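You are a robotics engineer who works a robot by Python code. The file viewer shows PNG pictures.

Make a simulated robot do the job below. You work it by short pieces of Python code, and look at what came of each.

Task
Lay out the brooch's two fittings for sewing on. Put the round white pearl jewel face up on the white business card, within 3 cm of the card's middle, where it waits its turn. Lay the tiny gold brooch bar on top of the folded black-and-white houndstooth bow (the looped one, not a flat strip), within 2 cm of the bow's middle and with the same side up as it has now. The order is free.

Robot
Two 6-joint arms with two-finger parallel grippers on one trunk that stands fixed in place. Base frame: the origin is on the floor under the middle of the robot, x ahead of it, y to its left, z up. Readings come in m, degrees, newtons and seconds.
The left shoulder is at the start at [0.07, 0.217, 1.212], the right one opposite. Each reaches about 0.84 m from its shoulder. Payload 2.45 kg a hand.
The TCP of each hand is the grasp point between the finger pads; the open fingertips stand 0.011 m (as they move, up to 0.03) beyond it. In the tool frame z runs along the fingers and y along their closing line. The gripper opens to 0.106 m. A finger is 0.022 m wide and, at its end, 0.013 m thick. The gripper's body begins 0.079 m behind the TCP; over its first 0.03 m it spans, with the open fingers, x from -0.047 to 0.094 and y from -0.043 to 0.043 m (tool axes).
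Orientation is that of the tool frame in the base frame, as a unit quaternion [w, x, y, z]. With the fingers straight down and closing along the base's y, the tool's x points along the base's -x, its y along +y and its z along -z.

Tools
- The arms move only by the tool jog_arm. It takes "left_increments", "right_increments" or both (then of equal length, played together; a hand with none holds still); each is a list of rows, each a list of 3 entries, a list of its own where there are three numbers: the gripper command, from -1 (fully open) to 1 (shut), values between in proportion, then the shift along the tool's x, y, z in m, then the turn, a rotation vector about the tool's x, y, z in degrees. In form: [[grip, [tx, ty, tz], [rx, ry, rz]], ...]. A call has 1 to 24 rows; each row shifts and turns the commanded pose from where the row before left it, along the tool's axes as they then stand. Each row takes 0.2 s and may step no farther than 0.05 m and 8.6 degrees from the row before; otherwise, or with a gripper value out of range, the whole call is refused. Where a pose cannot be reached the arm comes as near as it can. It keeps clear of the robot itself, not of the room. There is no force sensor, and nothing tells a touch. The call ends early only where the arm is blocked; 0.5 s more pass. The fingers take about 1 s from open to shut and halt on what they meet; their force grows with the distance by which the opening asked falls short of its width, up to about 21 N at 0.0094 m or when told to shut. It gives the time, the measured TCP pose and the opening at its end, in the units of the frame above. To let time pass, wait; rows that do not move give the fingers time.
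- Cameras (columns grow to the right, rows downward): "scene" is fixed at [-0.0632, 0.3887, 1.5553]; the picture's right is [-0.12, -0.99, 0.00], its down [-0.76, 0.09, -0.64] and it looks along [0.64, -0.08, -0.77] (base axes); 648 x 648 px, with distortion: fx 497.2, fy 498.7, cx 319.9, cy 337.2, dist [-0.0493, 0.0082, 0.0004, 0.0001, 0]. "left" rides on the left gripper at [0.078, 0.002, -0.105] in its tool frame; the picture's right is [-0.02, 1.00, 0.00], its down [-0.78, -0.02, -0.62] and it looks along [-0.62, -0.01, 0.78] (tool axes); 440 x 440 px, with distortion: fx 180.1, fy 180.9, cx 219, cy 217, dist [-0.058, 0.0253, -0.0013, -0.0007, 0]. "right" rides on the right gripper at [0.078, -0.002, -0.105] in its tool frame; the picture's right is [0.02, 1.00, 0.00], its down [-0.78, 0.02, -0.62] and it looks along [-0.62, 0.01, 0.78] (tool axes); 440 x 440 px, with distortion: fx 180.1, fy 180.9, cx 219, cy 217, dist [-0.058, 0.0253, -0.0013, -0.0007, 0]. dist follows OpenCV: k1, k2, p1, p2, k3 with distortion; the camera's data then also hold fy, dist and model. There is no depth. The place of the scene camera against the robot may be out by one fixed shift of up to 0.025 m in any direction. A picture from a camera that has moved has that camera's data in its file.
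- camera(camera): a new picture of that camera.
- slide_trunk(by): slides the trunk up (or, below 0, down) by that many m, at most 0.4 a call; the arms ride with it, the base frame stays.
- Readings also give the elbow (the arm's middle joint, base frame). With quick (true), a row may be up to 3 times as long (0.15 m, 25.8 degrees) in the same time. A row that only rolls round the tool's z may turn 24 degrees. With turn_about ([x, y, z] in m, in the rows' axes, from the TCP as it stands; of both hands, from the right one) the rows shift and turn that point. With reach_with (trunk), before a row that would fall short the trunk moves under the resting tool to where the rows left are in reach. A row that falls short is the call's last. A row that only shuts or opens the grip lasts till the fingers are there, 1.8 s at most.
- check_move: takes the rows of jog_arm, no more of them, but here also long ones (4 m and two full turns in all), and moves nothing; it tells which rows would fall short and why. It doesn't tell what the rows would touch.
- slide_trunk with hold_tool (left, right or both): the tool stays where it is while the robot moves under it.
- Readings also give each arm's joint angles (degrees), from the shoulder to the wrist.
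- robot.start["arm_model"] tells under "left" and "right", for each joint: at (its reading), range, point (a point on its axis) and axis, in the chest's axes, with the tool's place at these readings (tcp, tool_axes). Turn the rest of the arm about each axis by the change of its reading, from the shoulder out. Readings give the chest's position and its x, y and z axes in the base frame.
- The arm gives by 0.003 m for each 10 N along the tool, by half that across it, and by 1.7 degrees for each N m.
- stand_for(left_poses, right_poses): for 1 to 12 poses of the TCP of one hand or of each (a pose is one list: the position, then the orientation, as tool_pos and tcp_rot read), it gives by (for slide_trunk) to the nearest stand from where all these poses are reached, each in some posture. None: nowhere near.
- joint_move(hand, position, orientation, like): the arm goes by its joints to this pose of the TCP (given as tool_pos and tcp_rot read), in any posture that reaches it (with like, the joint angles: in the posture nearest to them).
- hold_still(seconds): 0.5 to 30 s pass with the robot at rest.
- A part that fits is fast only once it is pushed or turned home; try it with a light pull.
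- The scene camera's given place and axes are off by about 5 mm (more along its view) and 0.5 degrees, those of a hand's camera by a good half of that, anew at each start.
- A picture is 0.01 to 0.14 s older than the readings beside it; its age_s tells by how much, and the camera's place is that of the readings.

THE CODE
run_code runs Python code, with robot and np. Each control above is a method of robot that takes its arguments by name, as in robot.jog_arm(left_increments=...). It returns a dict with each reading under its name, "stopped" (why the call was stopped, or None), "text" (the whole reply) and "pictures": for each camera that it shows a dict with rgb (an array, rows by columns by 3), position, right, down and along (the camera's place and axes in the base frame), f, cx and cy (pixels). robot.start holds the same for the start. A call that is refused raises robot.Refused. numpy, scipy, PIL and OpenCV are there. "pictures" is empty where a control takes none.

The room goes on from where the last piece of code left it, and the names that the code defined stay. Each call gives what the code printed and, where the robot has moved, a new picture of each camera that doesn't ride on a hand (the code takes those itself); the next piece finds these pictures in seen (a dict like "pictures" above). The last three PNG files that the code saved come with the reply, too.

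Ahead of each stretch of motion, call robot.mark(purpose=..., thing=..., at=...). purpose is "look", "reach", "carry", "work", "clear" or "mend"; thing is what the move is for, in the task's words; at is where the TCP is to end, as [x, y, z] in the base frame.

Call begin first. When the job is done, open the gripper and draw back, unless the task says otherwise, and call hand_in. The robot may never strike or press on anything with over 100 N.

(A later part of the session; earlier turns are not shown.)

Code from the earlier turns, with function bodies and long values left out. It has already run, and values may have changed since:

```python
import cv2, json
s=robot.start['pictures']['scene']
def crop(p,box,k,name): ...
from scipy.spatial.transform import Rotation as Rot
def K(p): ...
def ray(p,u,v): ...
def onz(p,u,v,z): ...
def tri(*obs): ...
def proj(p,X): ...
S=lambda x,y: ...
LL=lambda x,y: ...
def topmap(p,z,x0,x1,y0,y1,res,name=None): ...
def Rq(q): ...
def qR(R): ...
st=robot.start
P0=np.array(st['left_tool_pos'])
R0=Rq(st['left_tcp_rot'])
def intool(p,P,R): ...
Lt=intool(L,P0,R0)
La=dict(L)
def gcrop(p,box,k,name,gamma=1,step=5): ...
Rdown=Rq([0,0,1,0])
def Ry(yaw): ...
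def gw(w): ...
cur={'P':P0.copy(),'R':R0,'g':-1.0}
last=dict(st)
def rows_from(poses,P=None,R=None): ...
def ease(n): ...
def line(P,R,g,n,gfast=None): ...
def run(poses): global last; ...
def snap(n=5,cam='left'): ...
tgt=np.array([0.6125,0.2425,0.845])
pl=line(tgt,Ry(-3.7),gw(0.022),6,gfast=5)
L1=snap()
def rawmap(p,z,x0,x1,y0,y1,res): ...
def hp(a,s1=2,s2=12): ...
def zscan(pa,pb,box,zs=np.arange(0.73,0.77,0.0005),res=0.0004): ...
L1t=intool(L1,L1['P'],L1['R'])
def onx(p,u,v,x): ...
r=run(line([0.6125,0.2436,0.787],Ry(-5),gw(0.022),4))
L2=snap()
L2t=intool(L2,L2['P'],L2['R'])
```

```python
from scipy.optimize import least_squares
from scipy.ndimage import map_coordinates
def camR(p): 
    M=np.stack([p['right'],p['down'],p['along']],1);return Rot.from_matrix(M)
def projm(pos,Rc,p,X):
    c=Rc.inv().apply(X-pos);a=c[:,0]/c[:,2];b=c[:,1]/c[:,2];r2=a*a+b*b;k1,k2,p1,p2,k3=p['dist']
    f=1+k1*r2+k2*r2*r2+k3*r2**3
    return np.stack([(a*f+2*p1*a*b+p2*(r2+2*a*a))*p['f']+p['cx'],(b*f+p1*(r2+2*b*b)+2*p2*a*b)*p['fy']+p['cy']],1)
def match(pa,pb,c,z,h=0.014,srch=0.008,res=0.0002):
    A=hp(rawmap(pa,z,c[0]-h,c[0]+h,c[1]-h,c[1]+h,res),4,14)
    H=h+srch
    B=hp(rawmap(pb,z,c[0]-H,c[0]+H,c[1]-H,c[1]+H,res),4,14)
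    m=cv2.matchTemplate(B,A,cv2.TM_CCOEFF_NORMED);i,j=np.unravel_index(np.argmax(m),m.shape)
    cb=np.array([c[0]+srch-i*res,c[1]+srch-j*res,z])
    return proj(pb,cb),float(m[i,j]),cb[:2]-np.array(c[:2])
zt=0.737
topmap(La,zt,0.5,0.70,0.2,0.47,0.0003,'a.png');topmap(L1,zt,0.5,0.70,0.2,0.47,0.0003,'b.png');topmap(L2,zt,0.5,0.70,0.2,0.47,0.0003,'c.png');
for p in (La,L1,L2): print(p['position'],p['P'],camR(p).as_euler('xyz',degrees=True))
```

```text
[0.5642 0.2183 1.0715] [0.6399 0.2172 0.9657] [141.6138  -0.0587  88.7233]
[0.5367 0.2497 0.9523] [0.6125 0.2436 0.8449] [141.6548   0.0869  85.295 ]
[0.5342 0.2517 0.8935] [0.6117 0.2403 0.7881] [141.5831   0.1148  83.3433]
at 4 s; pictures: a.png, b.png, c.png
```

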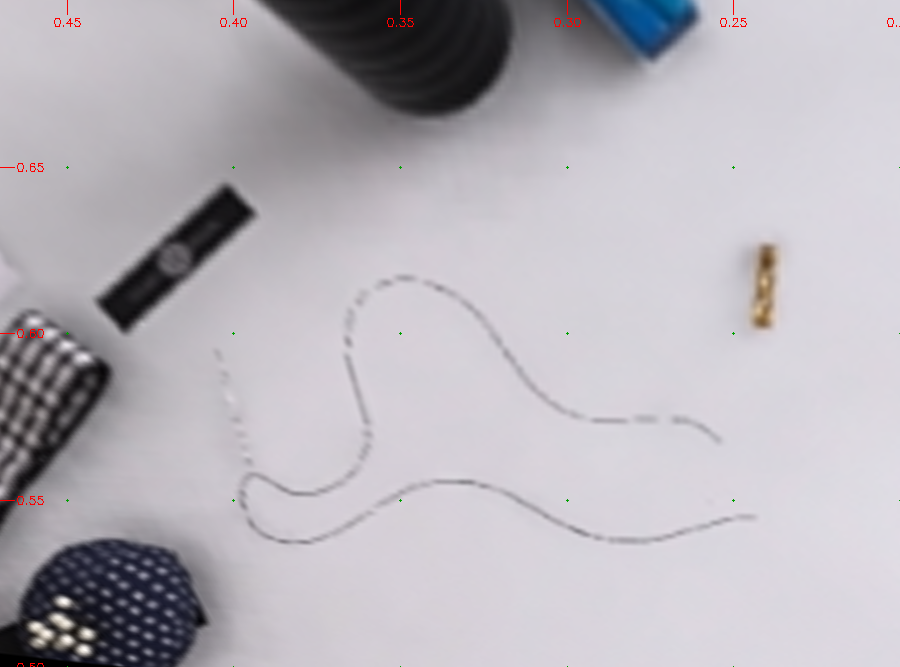

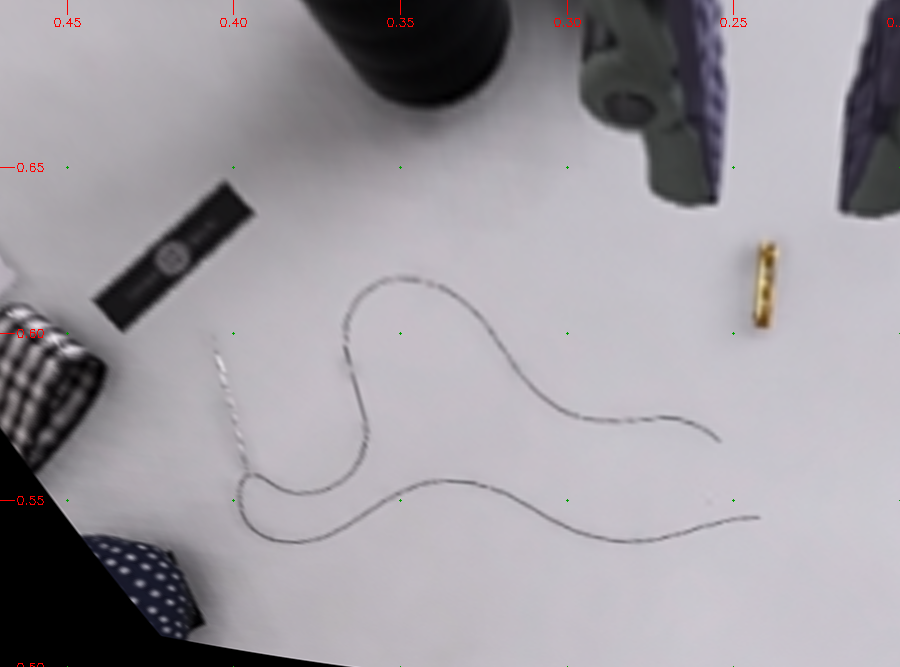

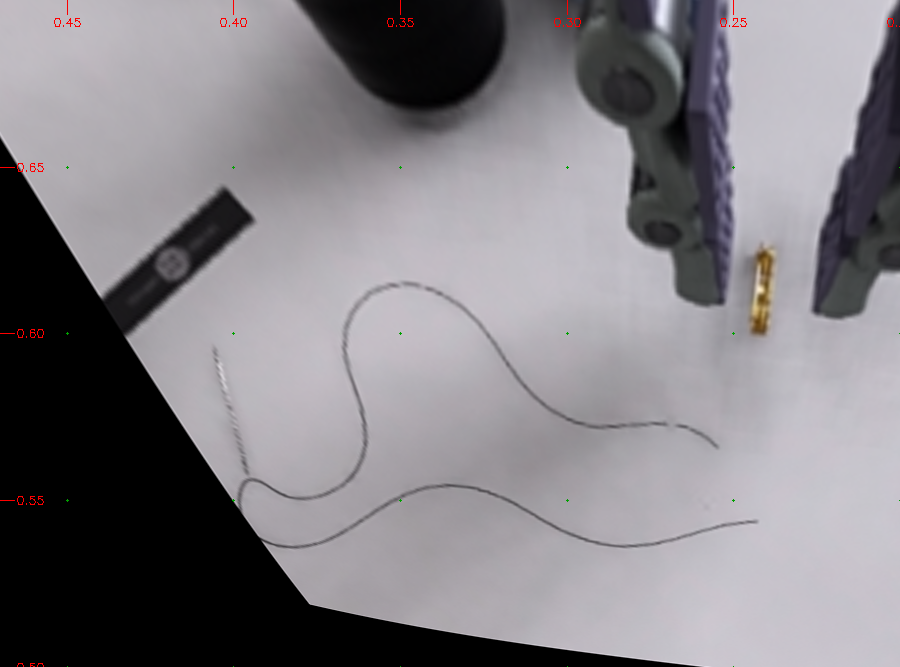

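```python
feats=[((0.5455,0.247),.012),((0.571,0.260),.012),((0.612,0.355),.018),((0.556,0.366),.016),((0.553,0.388),.009),((0.6225,0.418),.009),((0.638,0.402),.010),((0.578,0.30),.02),((0.552,0.333),.018),((0.540,0.283),.018)]
obs=[]
for k,(c,h) in enumerate(feats):
    obs.append((1,k,proj(L1,[*c,zt])))
    for vi,p in((0,La),(2,L2)):
        uv,sc,d=match(L1,p,c,zt,h=h,srch=0.004);print(k,vi,round(sc,2),d)
        if sc>.6: obs.append((vi,k,uv))
k=len(feats);c=(0.8365,0.176)
obs.append((1,k,proj(L1,[*c,zt])));uv,sc,d=match(L1,La,c,zt,h=.02,srch=.005);print('patch',sc,d);obs.append((0,k,uv));feats.append((c,.02))
views=[La,L1,L2]
def BA(views,obs,feats,zinit=0.738):
    nv=len(views);nf=len(feats)
    def res(x):
        z=x[0];mr=x[1:4];out=[mr/np.radians(.3)]
        F=np.c_[x[4+6*nv:].reshape(-1,2),np.full(nf,z)]
        for i,p in enumerate(views):
            dp=x[4+6*i:7+6*i];dr=x[7+6*i:10+6*i]
            out+= [dp/0.0008,dr/np.radians(.1)]
            Rc=Rot.from_rotvec(dr)*camR(p)*Rot.from_rotvec(mr)
            ids=[o[1] for o in obs if o[0]==i];uv=np.array([o[2] for o in obs if o[0]==i])
            if ids: out.append(((projm(p['position']+dp,Rc,p,F[ids])-uv)/0.25).ravel())
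        return np.concatenate(out)
    x0=np.r_[zinit,np.zeros(3+6*nv),np.array([f[0] for f in feats]).ravel()]
    o=least_squares(res,x0,loss='soft_l1',x_scale=1e-3);C=np.linalg.inv(o.jac.T@o.jac)
    print('z',o.x[0],'+-',C[0,0]**.5,'mount',np.degrees(o.x[1:4]),'cost',o.cost)
    outv=[]
    for i,p in enumerate(views):
        dp=o.x[4+6*i:7+6*i];j=6+6*i
        print(i,'dp',dp,'h',p['position'][2]+dp[2]-o.x[0],'+-',(C[0,0]+C[j,j]-2*C[0,j])**.5)
        q=dict(p);q['position']=p['position']+dp;M=(Rot.from_rotvec(o.x[7+6*i:10+6*i])*camR(p)*Rot.from_rotvec(o.x[1:4])).as_matrix()
        q['right'],q['down'],q['along']=M.T;outv.append(q)
    return o.x[0],outv
zb,vv=BA(views,obs,feats)
print('bar ends', tri((vv[0],233.5,105.3),(vv[1],217,146.3),(vv[2],217.7,166.8)), tri((vv[0],232.2,122.5),(vv[1],216.8,167.2),(vv[2],218,192)))
for u,v in[(217.7,166.8),(218,192)]: print(onz(vv[2],u,v,zb+.002))
q=intool(vv[2],L2['P'],L2['R'])
for (u,v,x) in [(201.5,175.2,.011),(203.3,197.5,-.011),(229.6,175,.011),(228.7,197,-.011)]:
    o,d=ray(q,u,v);t=(x-0.0757)/d[0];print(L2['P']+L2['R'].apply(o+d*t))
```

```text
0 0 0.95 [0.     0.0008]
0 2 0.98 [-0.0014  0.0008]
1 0 0.86 [-0.0006 -0.0016]
1 2 0.9 [-0.0018  0.0004]
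2 0 0.75 [-0.0002 -0.0004]
2 2 0.94 [-0.0016  0.0002]
3 0 0.91 [ 0.     -0.0006]
3 2 0.96 [-0.0014  0.0002]
4 0 0.92 [-0.0002 -0.001 ]
4 2 0.69 [-0.0014  0.0004]
5 0 0.96 [-0.0002 -0.0008]
5 2 0.96 [-0.0018  0.    ]
6 0 0.97 [-0.0004 -0.0004]
6 2 0.97 [-0.0018  0.    ]
7 0 0.92 [ 0.     -0.0002]
7 2 0.94 [-0.0016  0.0004]
8 0 0.95 [ 0.     -0.0004]
8 2 0.96 [-0.0014  0.0004]
9 0 0.95 [ 0.0002 -0.0002]
9 2 0.98 [-0.0014  0.0006]
patch 0.884475827217102 [-0.0012  0.0008]
z 0.7377547119069781 +- 0.002004982478481383 mount [0.0501 0.0902 0.0505] cost 7.914242059671933
0 dp [-0.0002  0.      0.0002] h 0.33393428027884053 +- 0.002447979602800585
1 dp [-0.0004  0.0002 -0.0005] h 0.21405321689839674 +- 0.0019031051714291237
2 dp [ 0.0008 -0.0003  0.0002] h 0.15599136615911002 +- 0.0015198226976901312
bar ends (array([0.601 , 0.2423, 0.7358]), [0.0003, 0.0001, 0.0002]) (array([0.6255, 0.24  , 0.7391]), [0.0003, 0.0001, 0.0002])
[0.5993 0.2427 0.7398]
[0.6251 0.2399 0.7398]
[0.5982 0.2295 0.7561]
[0.6201 0.2272 0.7555]
[0.6003 0.2526 0.7568]
[0.6222 0.2501 0.7554]
at 4 s; pictures: none, as the robot has not moved
```

```python
r=run(line(cur['P']+[0.002,0.0014,-0.0165],cur['R'],gw(0.022),3))
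L3=snap();gcrop(L3,(175,140,255,230),11,'a.png',.8)
L3t=intool(L3,L3['P'],L3['R']);print(L3['position'],{k:L3t[k] for k in('position',)})
for k,(c,h) in enumerate(feats[:10]):
    if k in (4,5): continue
    uv,sc,d=match(L1,L3,c,zt,h=h,srch=0.004);print(k,round(sc,2),d)
    if sc>.85: obs.append((3,k,uv))
views=[La,L1,L2,L3];zb,vv=BA(views,obs,feats)
crop(snap(3,'scene'),(320,295,380,355),14,'b.png')
```

```text
t 4.8 stopped None pos [0.6147 0.2431 0.7725] err [0.001  0.0014 0.0009] roterr [0. 0. 0.] w 0.0222 j [40.8, 2.9, 0.0, 51.7, 2.3, -92.3, -7.2] chest [0.006, -0.0009, 1.2124]
[0.5372 0.2527 0.8763] {'position': array([ 0.0778,  0.0021, -0.104 ])}
0 0.98 [-0.0002  0.0014]
1 0.95 [-0.0006  0.0008]
2 0.93 [-0.0008  0.0006]
3 0.58 [0.     0.0002]
6 0.97 [-0.001   0.0004]
7 0.92 [-0.0004  0.001 ]
8 0.96 [-0.0004  0.0006]
9 0.98 [-0.0002  0.0012]
z 0.7371347692498574 +- 0.0015916323719989153 mount [0.0326 0.136  0.0896] cost 9.381704563773715
0 dp [-0.0002  0.0001  0.0002] h 0.33461204136827594 +- 0.0020909036422210978
1 dp [-0.0003  0.0004 -0.0006] h 0.21451849182611438 +- 0.0016491128172633162
2 dp [ 0.0009  0.     -0.    ] h 0.15633020009465592 +- 0.0013356658889712477
3 dp [-0.0002 -0.0005  0.0003] h 0.13949148735113037 +- 0.0012379032902278134
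at 5 s; pictures: scene, a.png, b.png
```

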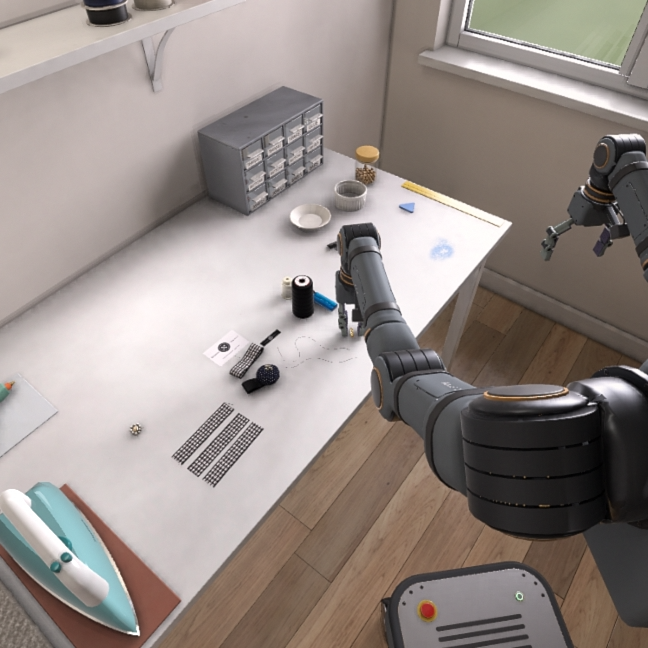

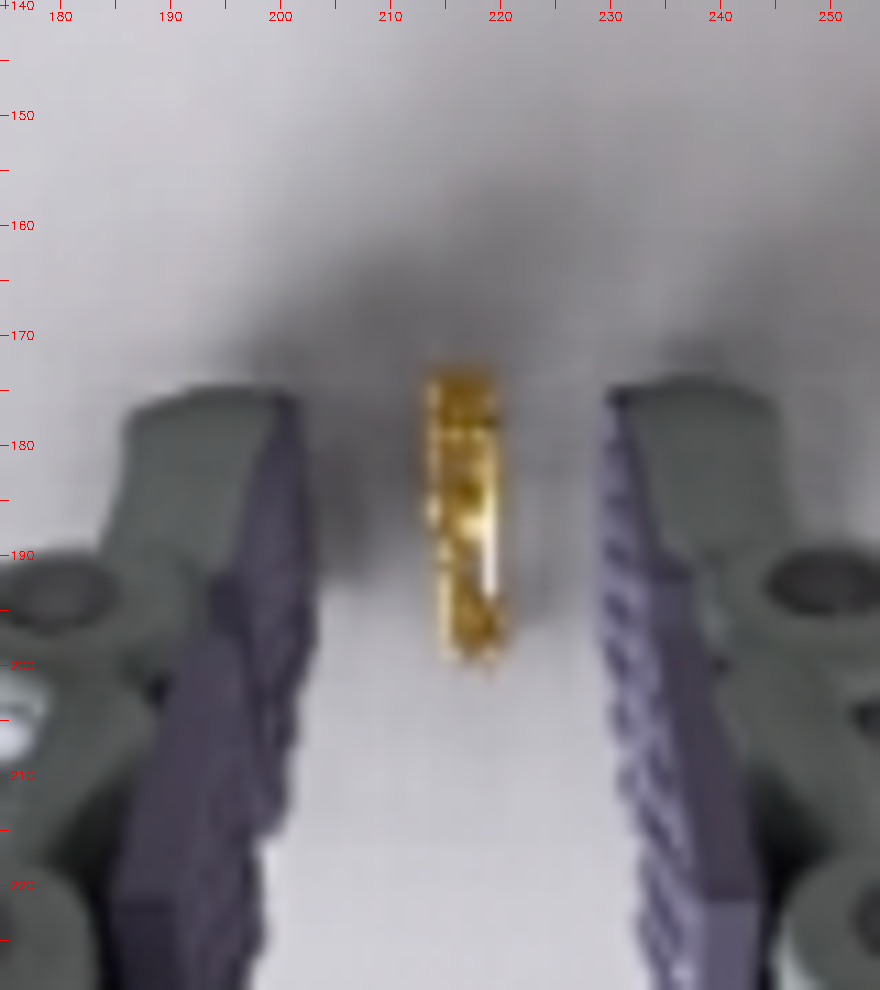

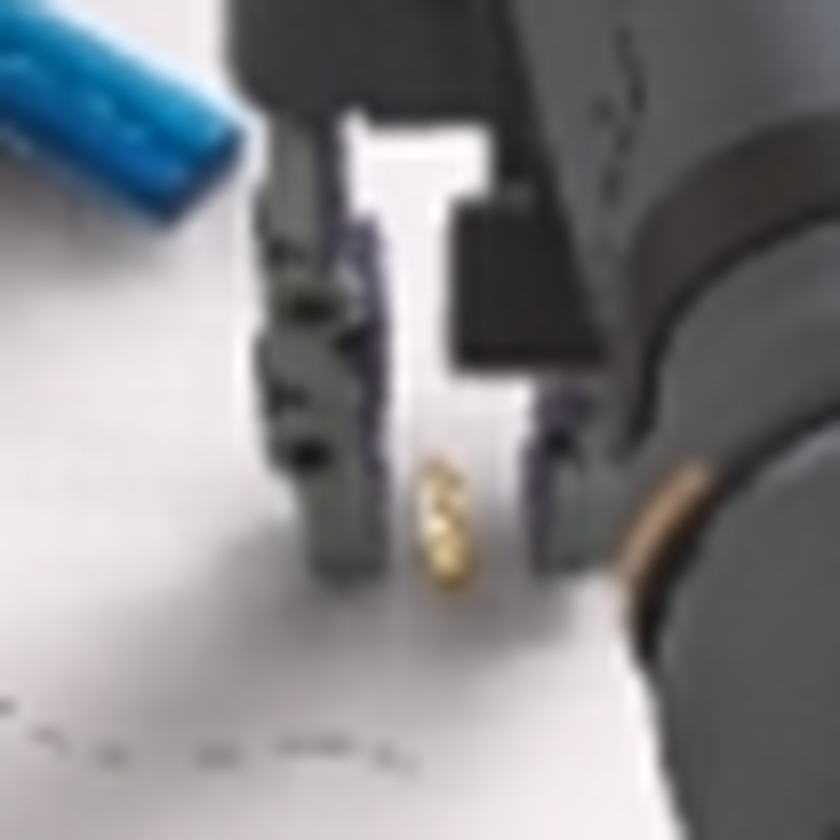

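```python
d=np.array([0,0.001,-0.0018])
pl=[(cur['P']+d*.6,cur['R'],gw(0.018)),(cur['P']+d,cur['R'],gw(0.013)),(cur['P']+d,cur['R'],gw(0.008)),(cur['P']+d,cur['R'],gw(0.003)),(cur['P']+d,cur['R'],1.0)]
r=run(pl)
L4=snap();gcrop(L4,(175,140,255,230),11,'a.png',.7);print(L4['position'])
crop(snap(3,'scene'),(320,295,380,355),14,'b.png')
```

```text
t 11.8 stopped None pos [0.615  0.2436 0.7693] err [ 0.0003 -0.0005 -0.0014] roterr [ 0.4579 -0.0217 -0.114 ] w 0.0051 j [41.0, 2.8, 0.0, 51.1, 1.8, -91.7, -7.2] chest [0.0061, -0.0009, 1.2123]
[0.5371 0.2531 0.8755]
at 12 s; pictures: scene, a.png, b.png
```

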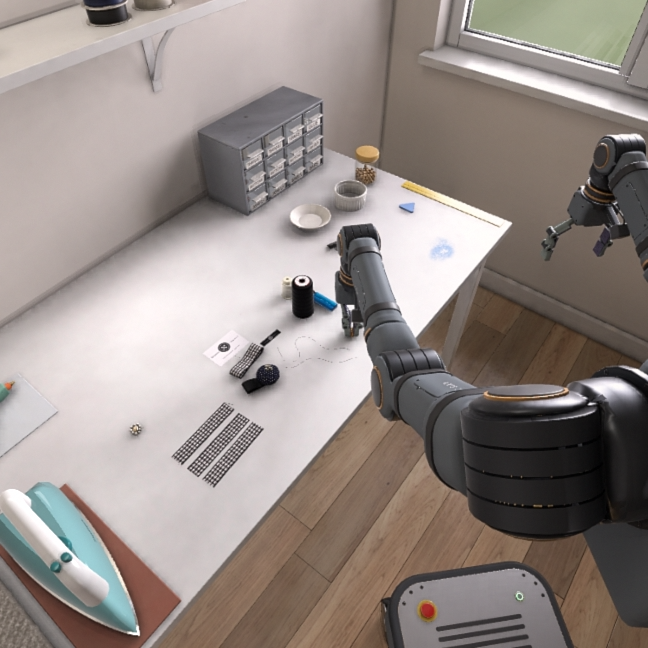

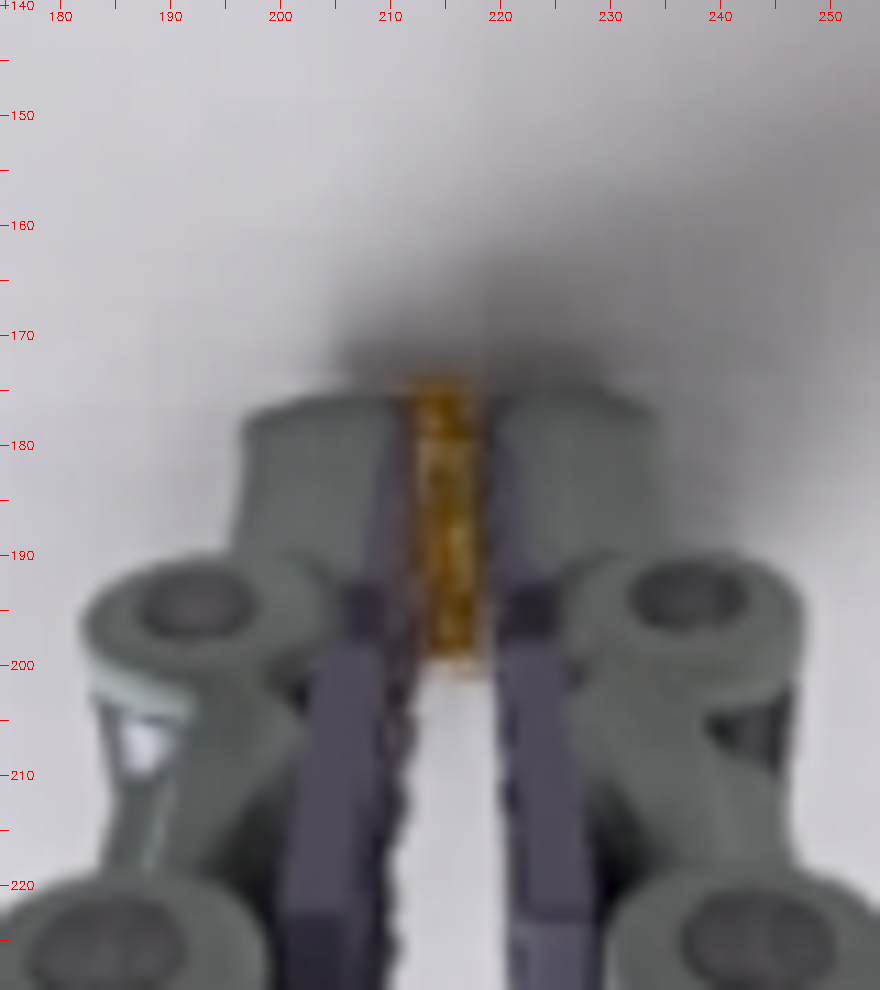

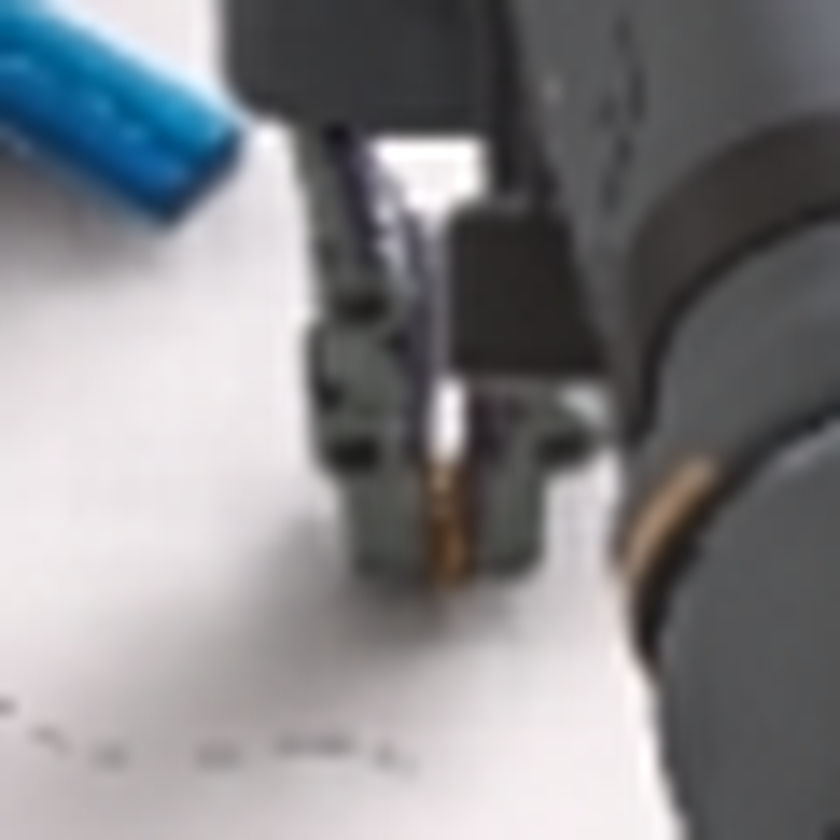

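```python
zb=0.7375
LaB=vv[0]
pairs=[(S(1010,57),LL(408,435)),(S(455,388),LL(805,215)),(S(643,350),LL(676,237)),(S(489,319),LL(752,277)),(S(444,465),LL(870,126)),(S(988,430),LL(473,122)),(S(967,329),LL(467,229))]
X=np.array([onz(LaB,b[1],b[2],zb) for a,b in pairs]);U=np.array([a[1:] for a,b in pairs])
def f(x): return np.r_[((projm(s['position']+x[:3],Rot.from_rotvec(x[3:])*camR(s),s,X)-U)/.4).ravel(),x[:3]/.012,x[3:]/np.radians(.5)]
o=least_squares(f,np.zeros(6),x_scale=1e-3);print(o.x,o.fun)
def fixs(p):
    q=dict(p);q['position']=s['position']+o_s[:3];q['right'],q['down'],q['along']=(Rot.from_rotvec(o_s[3:])*camR(s)).as_matrix().T;return q
o_s=o.x.copy()
sA=fixs(snap(8,'scene'))
topmap(sA,zb+.008,0.49,0.63,0.39,0.57,0.00018,'a.png');topmap(LaB,zb+.008,0.49,0.63,0.39,0.57,0.00018,'b.png')
gcrop(sA,(220,330,290,400),14,'c.png',.8)
print('jewel',onz(sA,135.3,429,zb+.006))
```

```text
[-0.0122  0.0173  0.0079 -0.0025  0.004  -0.013 ] [ 1.0435 -0.0683  1.2642  0.2289 -0.1984  0.3199 -0.2691  0.0745 -1.2451
  0.1558 -1.428  -0.9586  0.9584  0.2977 -1.0147  1.4433  0.6584 -0.2849
  0.4634 -1.4929]
jewel [0.4262 0.686  0.7435]
at 12 s; pictures: a.png, b.png, c.png
```

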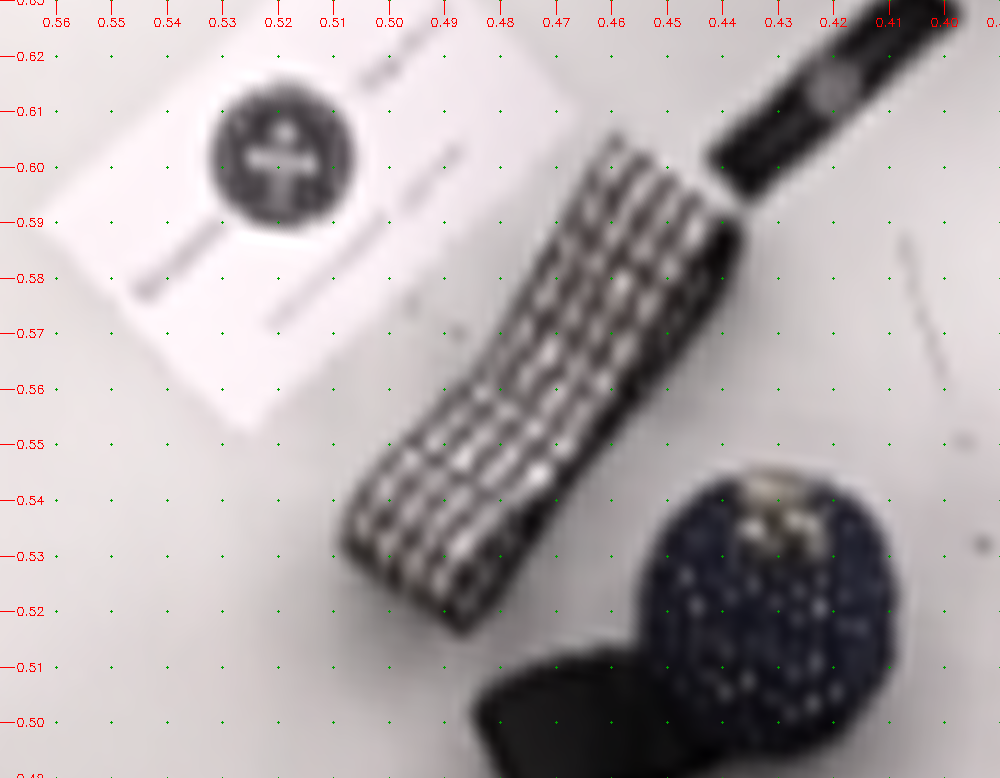

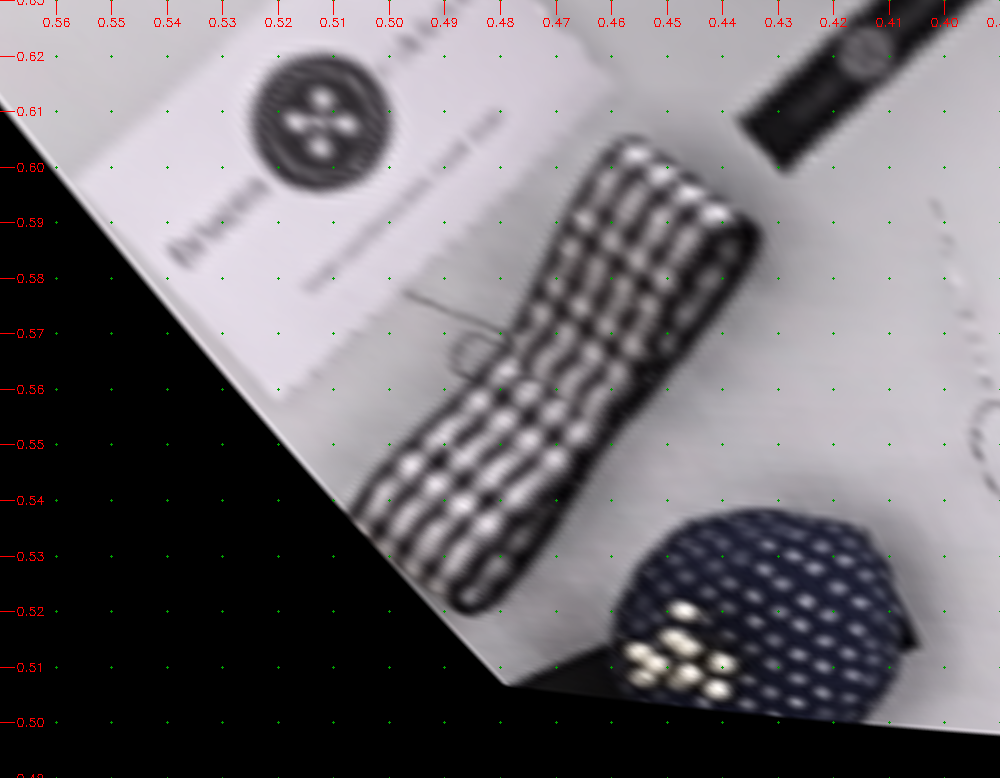

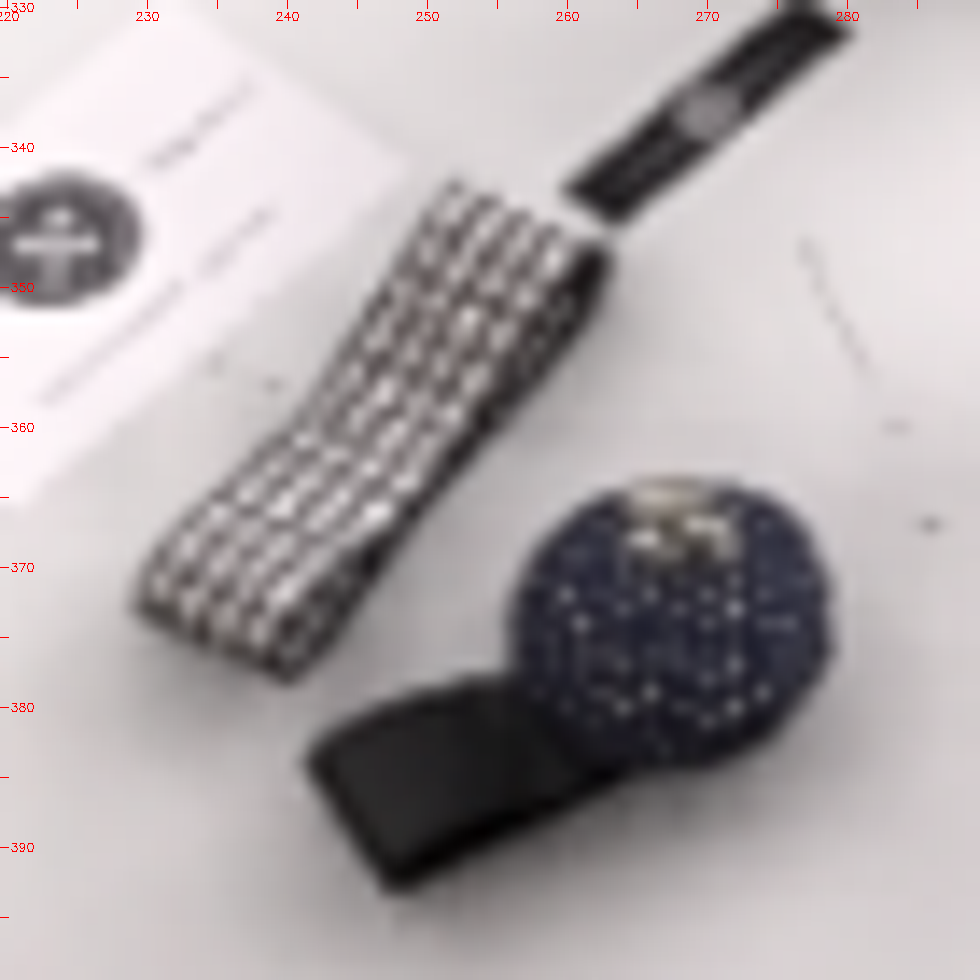

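```python
def bez(P1,R1,g1,n,h0,h1,g_from=0.0,g_to=1.0,r_from=0.1,r_to=0.9):
    P0_=cur['P'];P1=np.array(P1);c=[P0_,P0_+np.array(h0),P1+np.array(h1),P1]
    T=np.linspace(0,1,400)[:,None];B=(1-T)**3*c[0]+3*(1-T)**2*T*c[1]+3*(1-T)*T**2*c[2]+T**3*c[3]
    sl=np.r_[0,np.cumsum(np.linalg.norm(np.diff(B,axis=0),axis=1))];sl/=sl[-1]
    d=(R1*cur['R'].inv()).as_rotvec();out=[]
    for i,a in enumerate(ease(n)):
        t=(i+1)/n;p=np.array([np.interp(a,sl,B[:,k]) for k in range(3)])
        ra=np.clip((t-r_from)/(r_to-r_from),0,1);ra=.5-.5*np.cos(np.pi*ra)
        ga=np.clip((t-g_from)/(g_to-g_from),0,1)
        out.append((p,Rot.from_rotvec(d*ra)*cur['R'],cur['g']+ga*(g1-cur['g'])))
    return out
pl=bez([0.564,0.472,0.805],Ry(-36.3),1.0,13,[0,0,0.085],[0,0,0.05])
rows=rows_from(pl);print([round(np.linalg.norm(r_[1]),3) for r_ in rows],[round(np.linalg.norm(r_[2]),1) for r_ in rows])
ck=robot.check_move(left_increments=rows)['text'];print(ck)
if 'every row' in ck:
    robot.mark(purpose='carry',thing='tiny gold brooch bar',at=[0.564,0.472,0.777])
    r=run(pl)
    L5=snap();crop(L5,(0,0,440,440),2,'l.png');gcrop(L5,(160,110,270,230),8,'a.png',.7);print(L5['position'])
    crop(snap(3,'scene'),(210,300,300,390),10,'b.png')
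```

```text
[np.float64(0.004), np.float64(0.012), np.float64(0.019), np.float64(0.025), np.float64(0.03), np.float64(0.032), np.float64(0.033), np.float64(0.032), np.float64(0.03), np.float64(0.025), np.float64(0.019), np.float64(0.012), np.float64(0.004)] [np.float64(0.0), np.float64(0.3), np.float64(1.6), np.float64(2.9), np.float64(3.8), np.float64(4.4), np.float64(4.6), np.float64(4.4), np.float64(3.8), np.float64(2.9), np.float64(1.6), np.float64(0.3), np.float64(0.0)]
every row is in reach
t 15.3 stopped None pos [0.5623 0.4717 0.8045] err [-0.0017 -0.0003 -0.0005] roterr [-0.1464  0.2893  0.4089] w 0.0051 j [38.6, 29.4, 0.0, 52.2, 22.7, -94.2, -53.5] chest [0.0036, 0.0008, 1.2124]
[0.5025 0.5191 0.91  ]
at 15 s; pictures: scene, l.png, a.png, b.png
```

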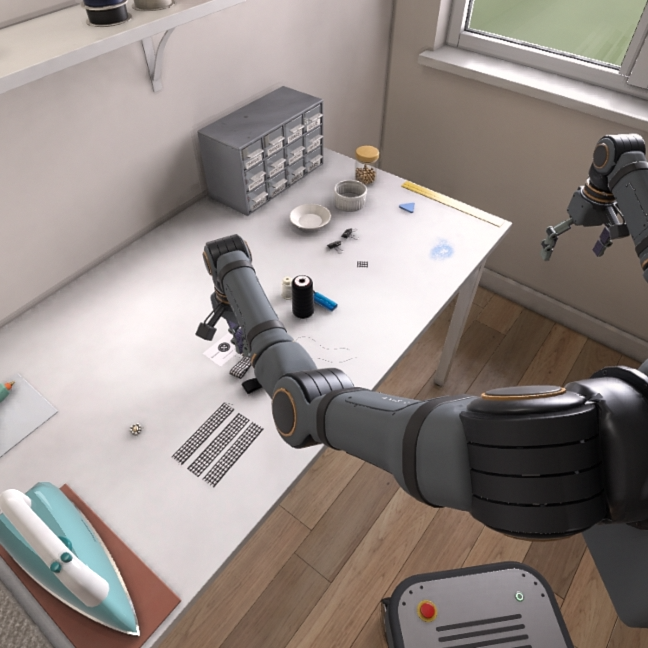

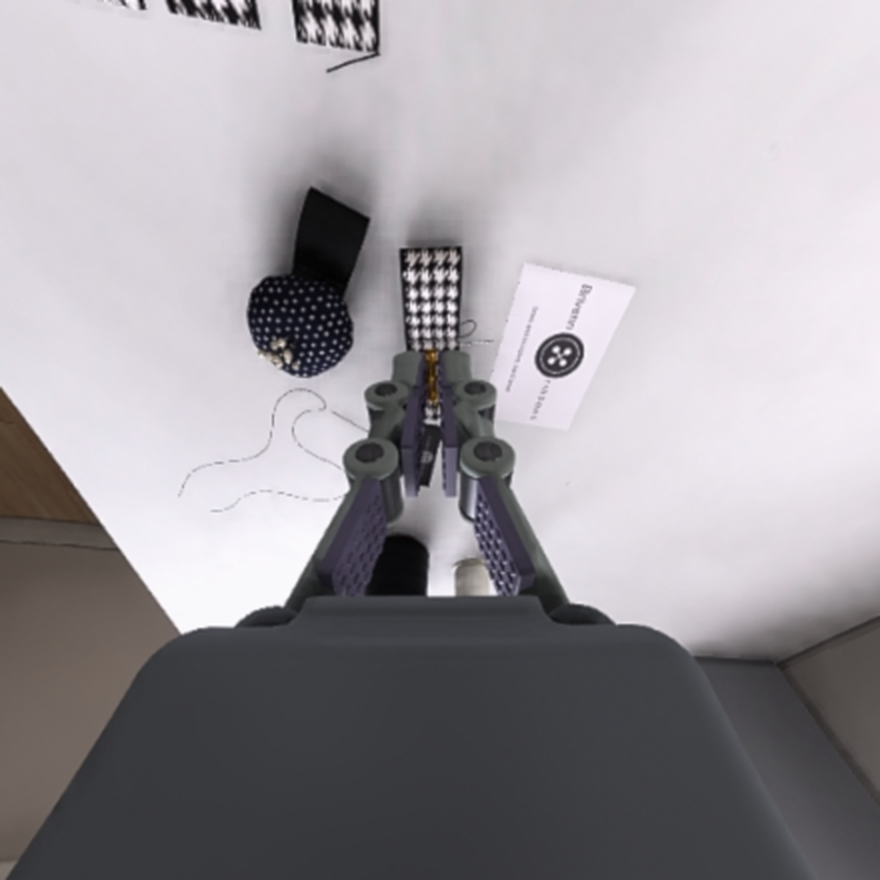

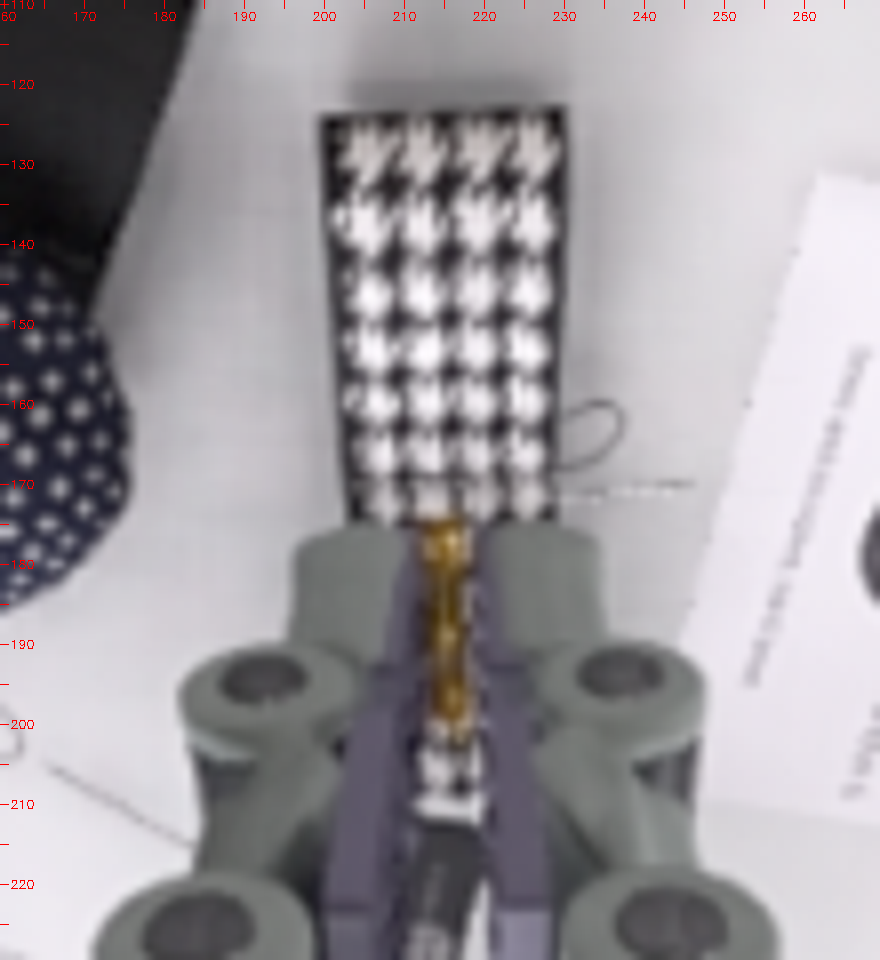

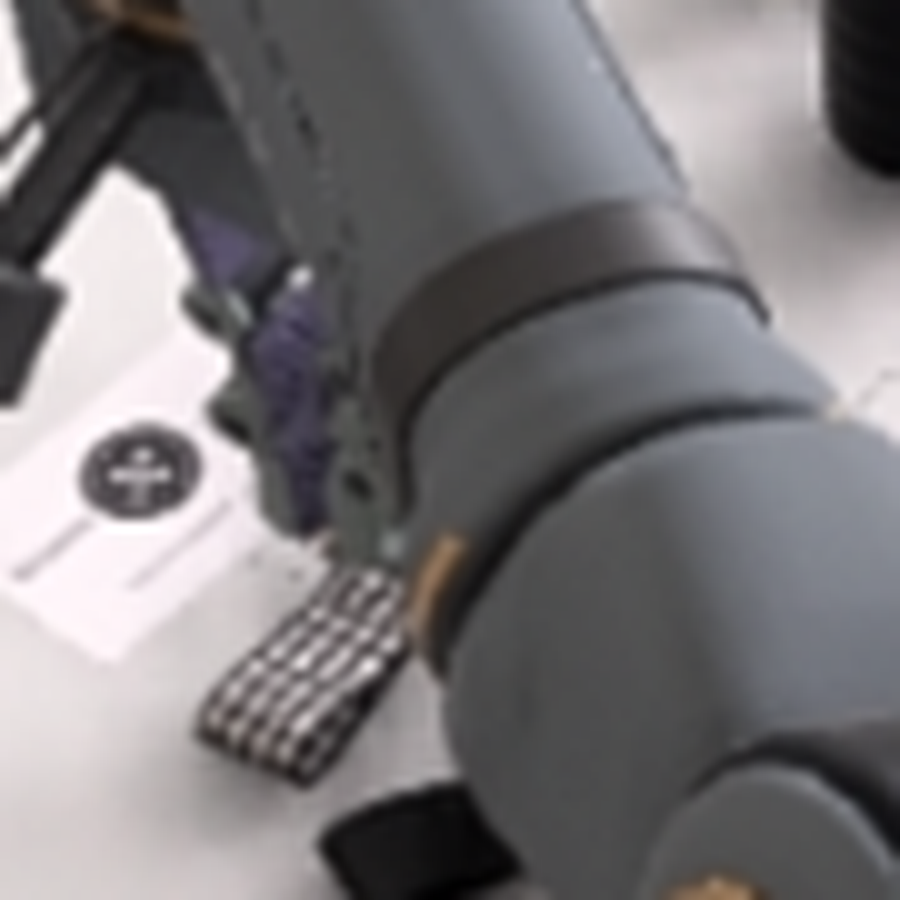

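```python
f2=[((0.612,0.5155),.016),((0.556,0.366),.016),((0.553,0.388),.009),((0.578,0.30),.02),((0.552,0.333),.018),((0.565,0.5235),.010),((0.590,0.537),.012),((0.645,0.498),.012)]
pts=[];uvs=[]
for c,h in f2:
    uv,sc,d=match(LaB,L5,c,zb,h=h,srch=0.007);print(c,round(sc,2),d)
    if sc>.7: pts.append([*c,zb]);uvs.append(uv)
def reg(p,pts,uvs,sp=.002,sr=.25):
    pts=np.array(pts);uvs=np.array(uvs)
    f=lambda x: np.r_[((projm(p['position']+x[:3],Rot.from_rotvec(x[3:])*camR(p),p,pts)-uvs)/.4).ravel(),x[:3]/sp,x[3:]/np.radians(sr)]
    o=least_squares(f,np.zeros(6),x_scale=1e-3,loss='soft_l1');print('reg',o.x[:3],np.degrees(o.x[3:]),o.fun[:-6])
    q=dict(p);q['position']=p['position']+o.x[:3];q['right'],q['down'],q['along']=(Rot.from_rotvec(o.x[3:])*camR(p)).as_matrix().T;return q
L5B=reg(L5,pts,uvs)
ax=np.array([np.cos(np.radians(-36.3)),np.sin(np.radians(-36.3)),0]);lat=np.array([-ax[1],ax[0],0]);bc=np.array([0.562,0.470,0])
def samp(p,X):
    uv=projm(p['position'],camR(p),p,X);g=cv2.cvtColor(p['rgb'],cv2.COLOR_RGB2GRAY).astype(float)
    return map_coordinates(g,[uv[:,1],uv[:,0]],order=3)
for a0 in np.arange(-0.036,0.037,0.004):
    A,B=np.meshgrid(np.arange(-.005,.0051,.0005)+a0,np.arange(-.014,.0141,.0005));out=[]
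    for pa,pb in((LaB,L5B),(sA,L5B),(sA,LaB)):
        best=(-1,0)
        for h in np.arange(0,0.018,0.00025):
            X=bc+A.reshape(-1,1)*ax+B.reshape(-1,1)*lat+[0,0,zb+h]
            c=np.corrcoef(samp(pa,X),samp(pb,X))[0,1]
            if c>best[0]:best=(round(c,2),round(h*1000,1))
        out.append((float(best[0]),float(best[1])))
    print(round(a0,3),out)
topmap(L5B,zb+.005,0.49,0.63,0.39,0.57,0.00018,'a.png');
```

```text
(0.612, 0.5155) 0.9 [-0.002  -0.0008]
(0.556, 0.366) 0.85 [-0.0016  0.    ]
(0.553, 0.388) 0.81 [-0.0018  0.    ]
(0.578, 0.3) 0.73 [-0.0022  0.0004]
(0.552, 0.333) 0.91 [-0.0016  0.0006]
(0.565, 0.5235) 0.49 [ 0.0012 -0.0038]
(0.59, 0.537) 0.94 [-0.0018 -0.001 ]
(0.645, 0.498) 0.81 [-0.0012 -0.002 ]
reg [0.0011 0.0009 0.0011] [-0.0127 -0.013   0.0922] [-0.2436  0.475  -0.1561 -0.2689  0.0708  0.223   0.3732  0.1173 -0.6412
  0.0484 -0.0671  0.3776  1.2059 -2.3324]
-0.036 [(0.71, 10.8), (0.43, 1.8), (0.85, 2.3)]
-0.032 [(0.75, 10.8), (0.39, 11.8), (0.74, 8.8)]
-0.028 [(0.8, 10.0), (0.36, 2.0), (0.8, 14.5)]
-0.024 [(0.76, 9.2), (0.43, 9.0), (0.82, 8.0)]
-0.02 [(0.6, 8.2), (0.46, 8.0), (0.83, 8.0)]
-0.016 [(0.64, 6.0), (0.54, 7.2), (0.85, 10.8)]
-0.012 [(0.78, 5.5), (0.5, 6.2), (0.83, 4.0)]
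-0.008 [(0.84, 5.0), (0.56, 5.5), (0.8, 3.8)]
-0.004 [(0.78, 4.8), (0.6, 5.8), (0.86, 3.5)]
-0.0 [(0.56, 4.5), (0.38, 5.2), (0.85, 0.0)]
0.004 [(0.41, 16.2), (0.29, 17.8), (0.86, 4.5)]
0.008 [(0.35, 16.2), (0.31, 17.8), (0.85, 4.8)]
0.012 [(0.3, 17.2), (0.15, 17.8), (0.83, 5.2)]
0.016 [(0.25, 15.8), (0.14, 17.8), (0.85, 6.2)]
0.02 [(0.16, 17.8), (0.02, 17.8), (0.7, 8.0)]
0.024 [(0.2, 0.0), (0.07, 17.5), (0.75, 9.2)]
0.028 [(0.36, 0.0), (0.27, 15.2), (0.79, 3.5)]
0.032 [(0.38, 13.0), (0.32, 15.2), (0.83, 10.2)]
0.036 [(0.5, 3.8), (0.44, 3.8), (0.8, 2.5)]
at 15 s; pictures: a.png
```

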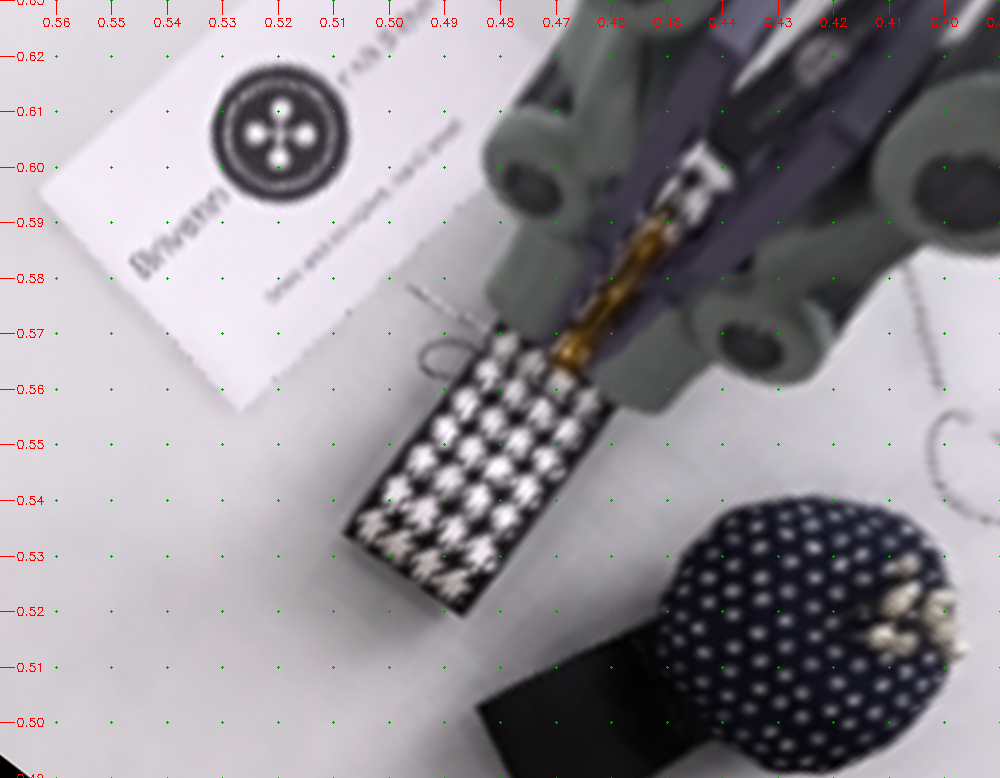

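```python
cz=L5B['position'][2]
e1=onz(L5B,215.3,174,cz-0.138);e2=onz(L5B,215.9,200.5,cz-0.135);bm=(e1+e2)/2;print(e1,e2,bm)
d=np.array([0.5622-bm[0],0.4707-bm[1],(zb+0.0062)-(cz-0.138)]);print(d)
r=run(line(cur['P']+d,cur['R'],1.0,5))
L6=snap();crop(L6,(0,0,440,440),2,'l.png');gcrop(L6,(160,120,270,240),8,'a.png',.7);print(L6['position'])
pts=[];uvs=[]
for c,h in f2:
    uv,sc,d=match(L5B,L6,c,zb,h=h,srch=0.006);print(c,round(sc,2),d)
    if sc>.8: pts.append([*c,zb]);uvs.append(uv)
L6B=reg(L6,pts,uvs);print('bar underside over table',L6B['position'][2]-0.138-zb)
```

```text
[0.5527 0.4786 0.7731] [0.572  0.4645 0.7761] [0.5624 0.4716 0.7746]
[-0.0002 -0.0009 -0.0294]
t 16.7 stopped None pos [0.5613 0.4704 0.7747] err [-0.0008 -0.0004 -0.0004] roterr [0. 0. 0.] w 0.0051 j [38.8, 28.1, 0.0, 47.1, 21.6, -89.5, -54.6] chest [0.0036, 0.0008, 1.2125]
[0.5009 0.5185 0.8807]
(0.612, 0.5155) 0.94 [-0.0034 -0.0006]
(0.556, 0.366) 0.72 [-0.003   0.0014]
(0.553, 0.388) 0.76 [-0.003   0.0008]
(0.578, 0.3) 0.82 [-0.0036  0.0012]
(0.552, 0.333) 0.87 [-0.0032  0.0006]
(0.565, 0.5235) 0.91 [-0.0026 -0.0006]
(0.59, 0.537) 0.95 [-0.003  -0.0008]
(0.645, 0.498) 0.96 [-0.0036 -0.0004]
reg [0.002  0.0004 0.0009] [ 0.0044 -0.1366  0.1409] [ 0.1212  0.374   0.0833  0.2919  0.3143 -0.0753 -0.202  -0.4953  0.2018
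 -0.0068 -0.3498  0.1698]
bar underside over table 0.006100735448220429
at 17 s; pictures: scene, l.png, a.png
```

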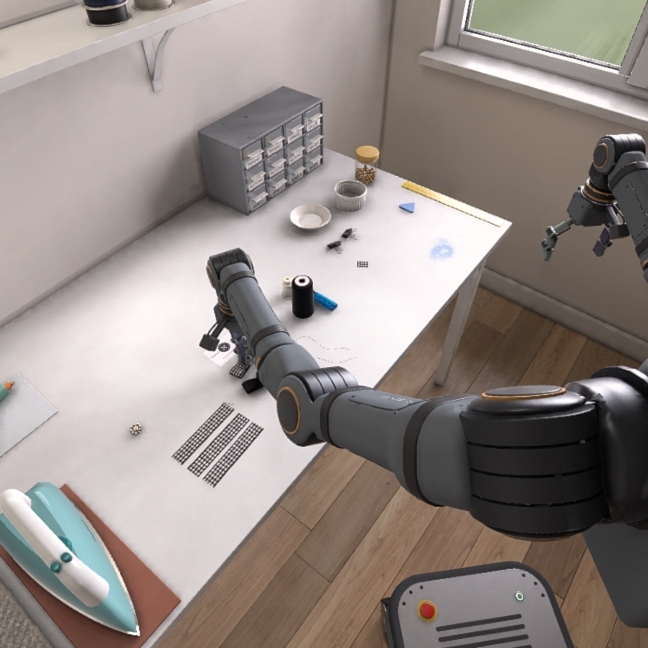

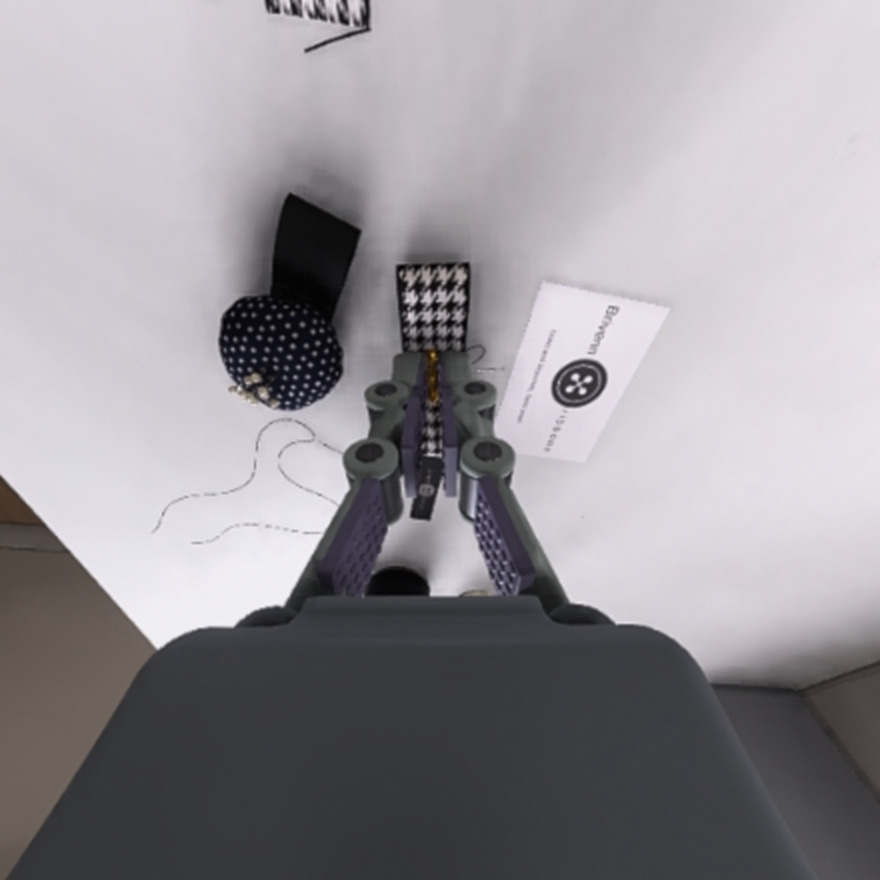

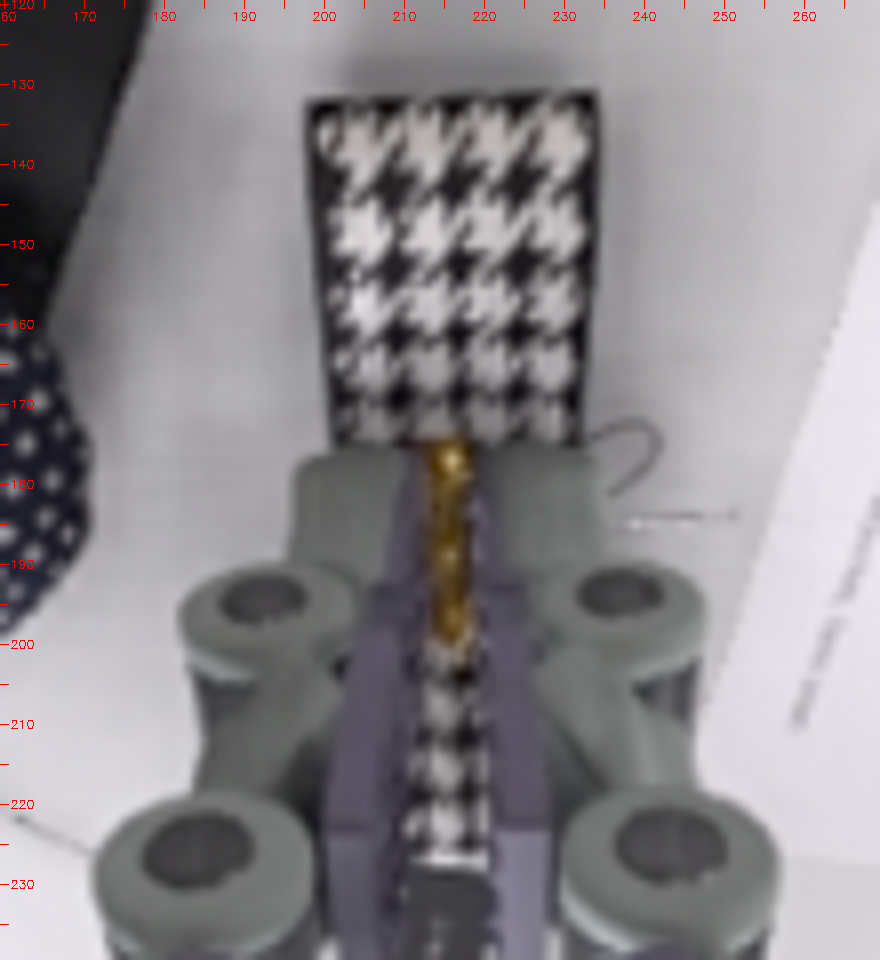

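```python
robot.mark(purpose='clear',thing='tiny gold brooch bar',at=[float(x) for x in cur['P']])
P=cur['P'];R=cur['R']
r=run([(P,R,gw(0.004)),(P,R,gw(0.008)),(P+[0,0,.0004],R,gw(0.012)),(P+[0,0,.0008],R,gw(0.016))])
L7=snap();gcrop(L7,(175,140,255,230),11,'a.png',.7);gcrop(L3,(175,140,255,230),11,'b.png',.7)
```

```text
t 17.9 stopped None pos [0.5629 0.4703 0.7778] err [ 0.0016 -0.0001  0.0023] roterr [-0.0322 -0.4715  0.0007] w 0.0164 j [38.5, 28.3, 0.0, 47.8, 22.1, -89.5, -54.5] chest [0.0035, 0.0009, 1.2125]
at 18 s; pictures: scene, a.png, b.png
```

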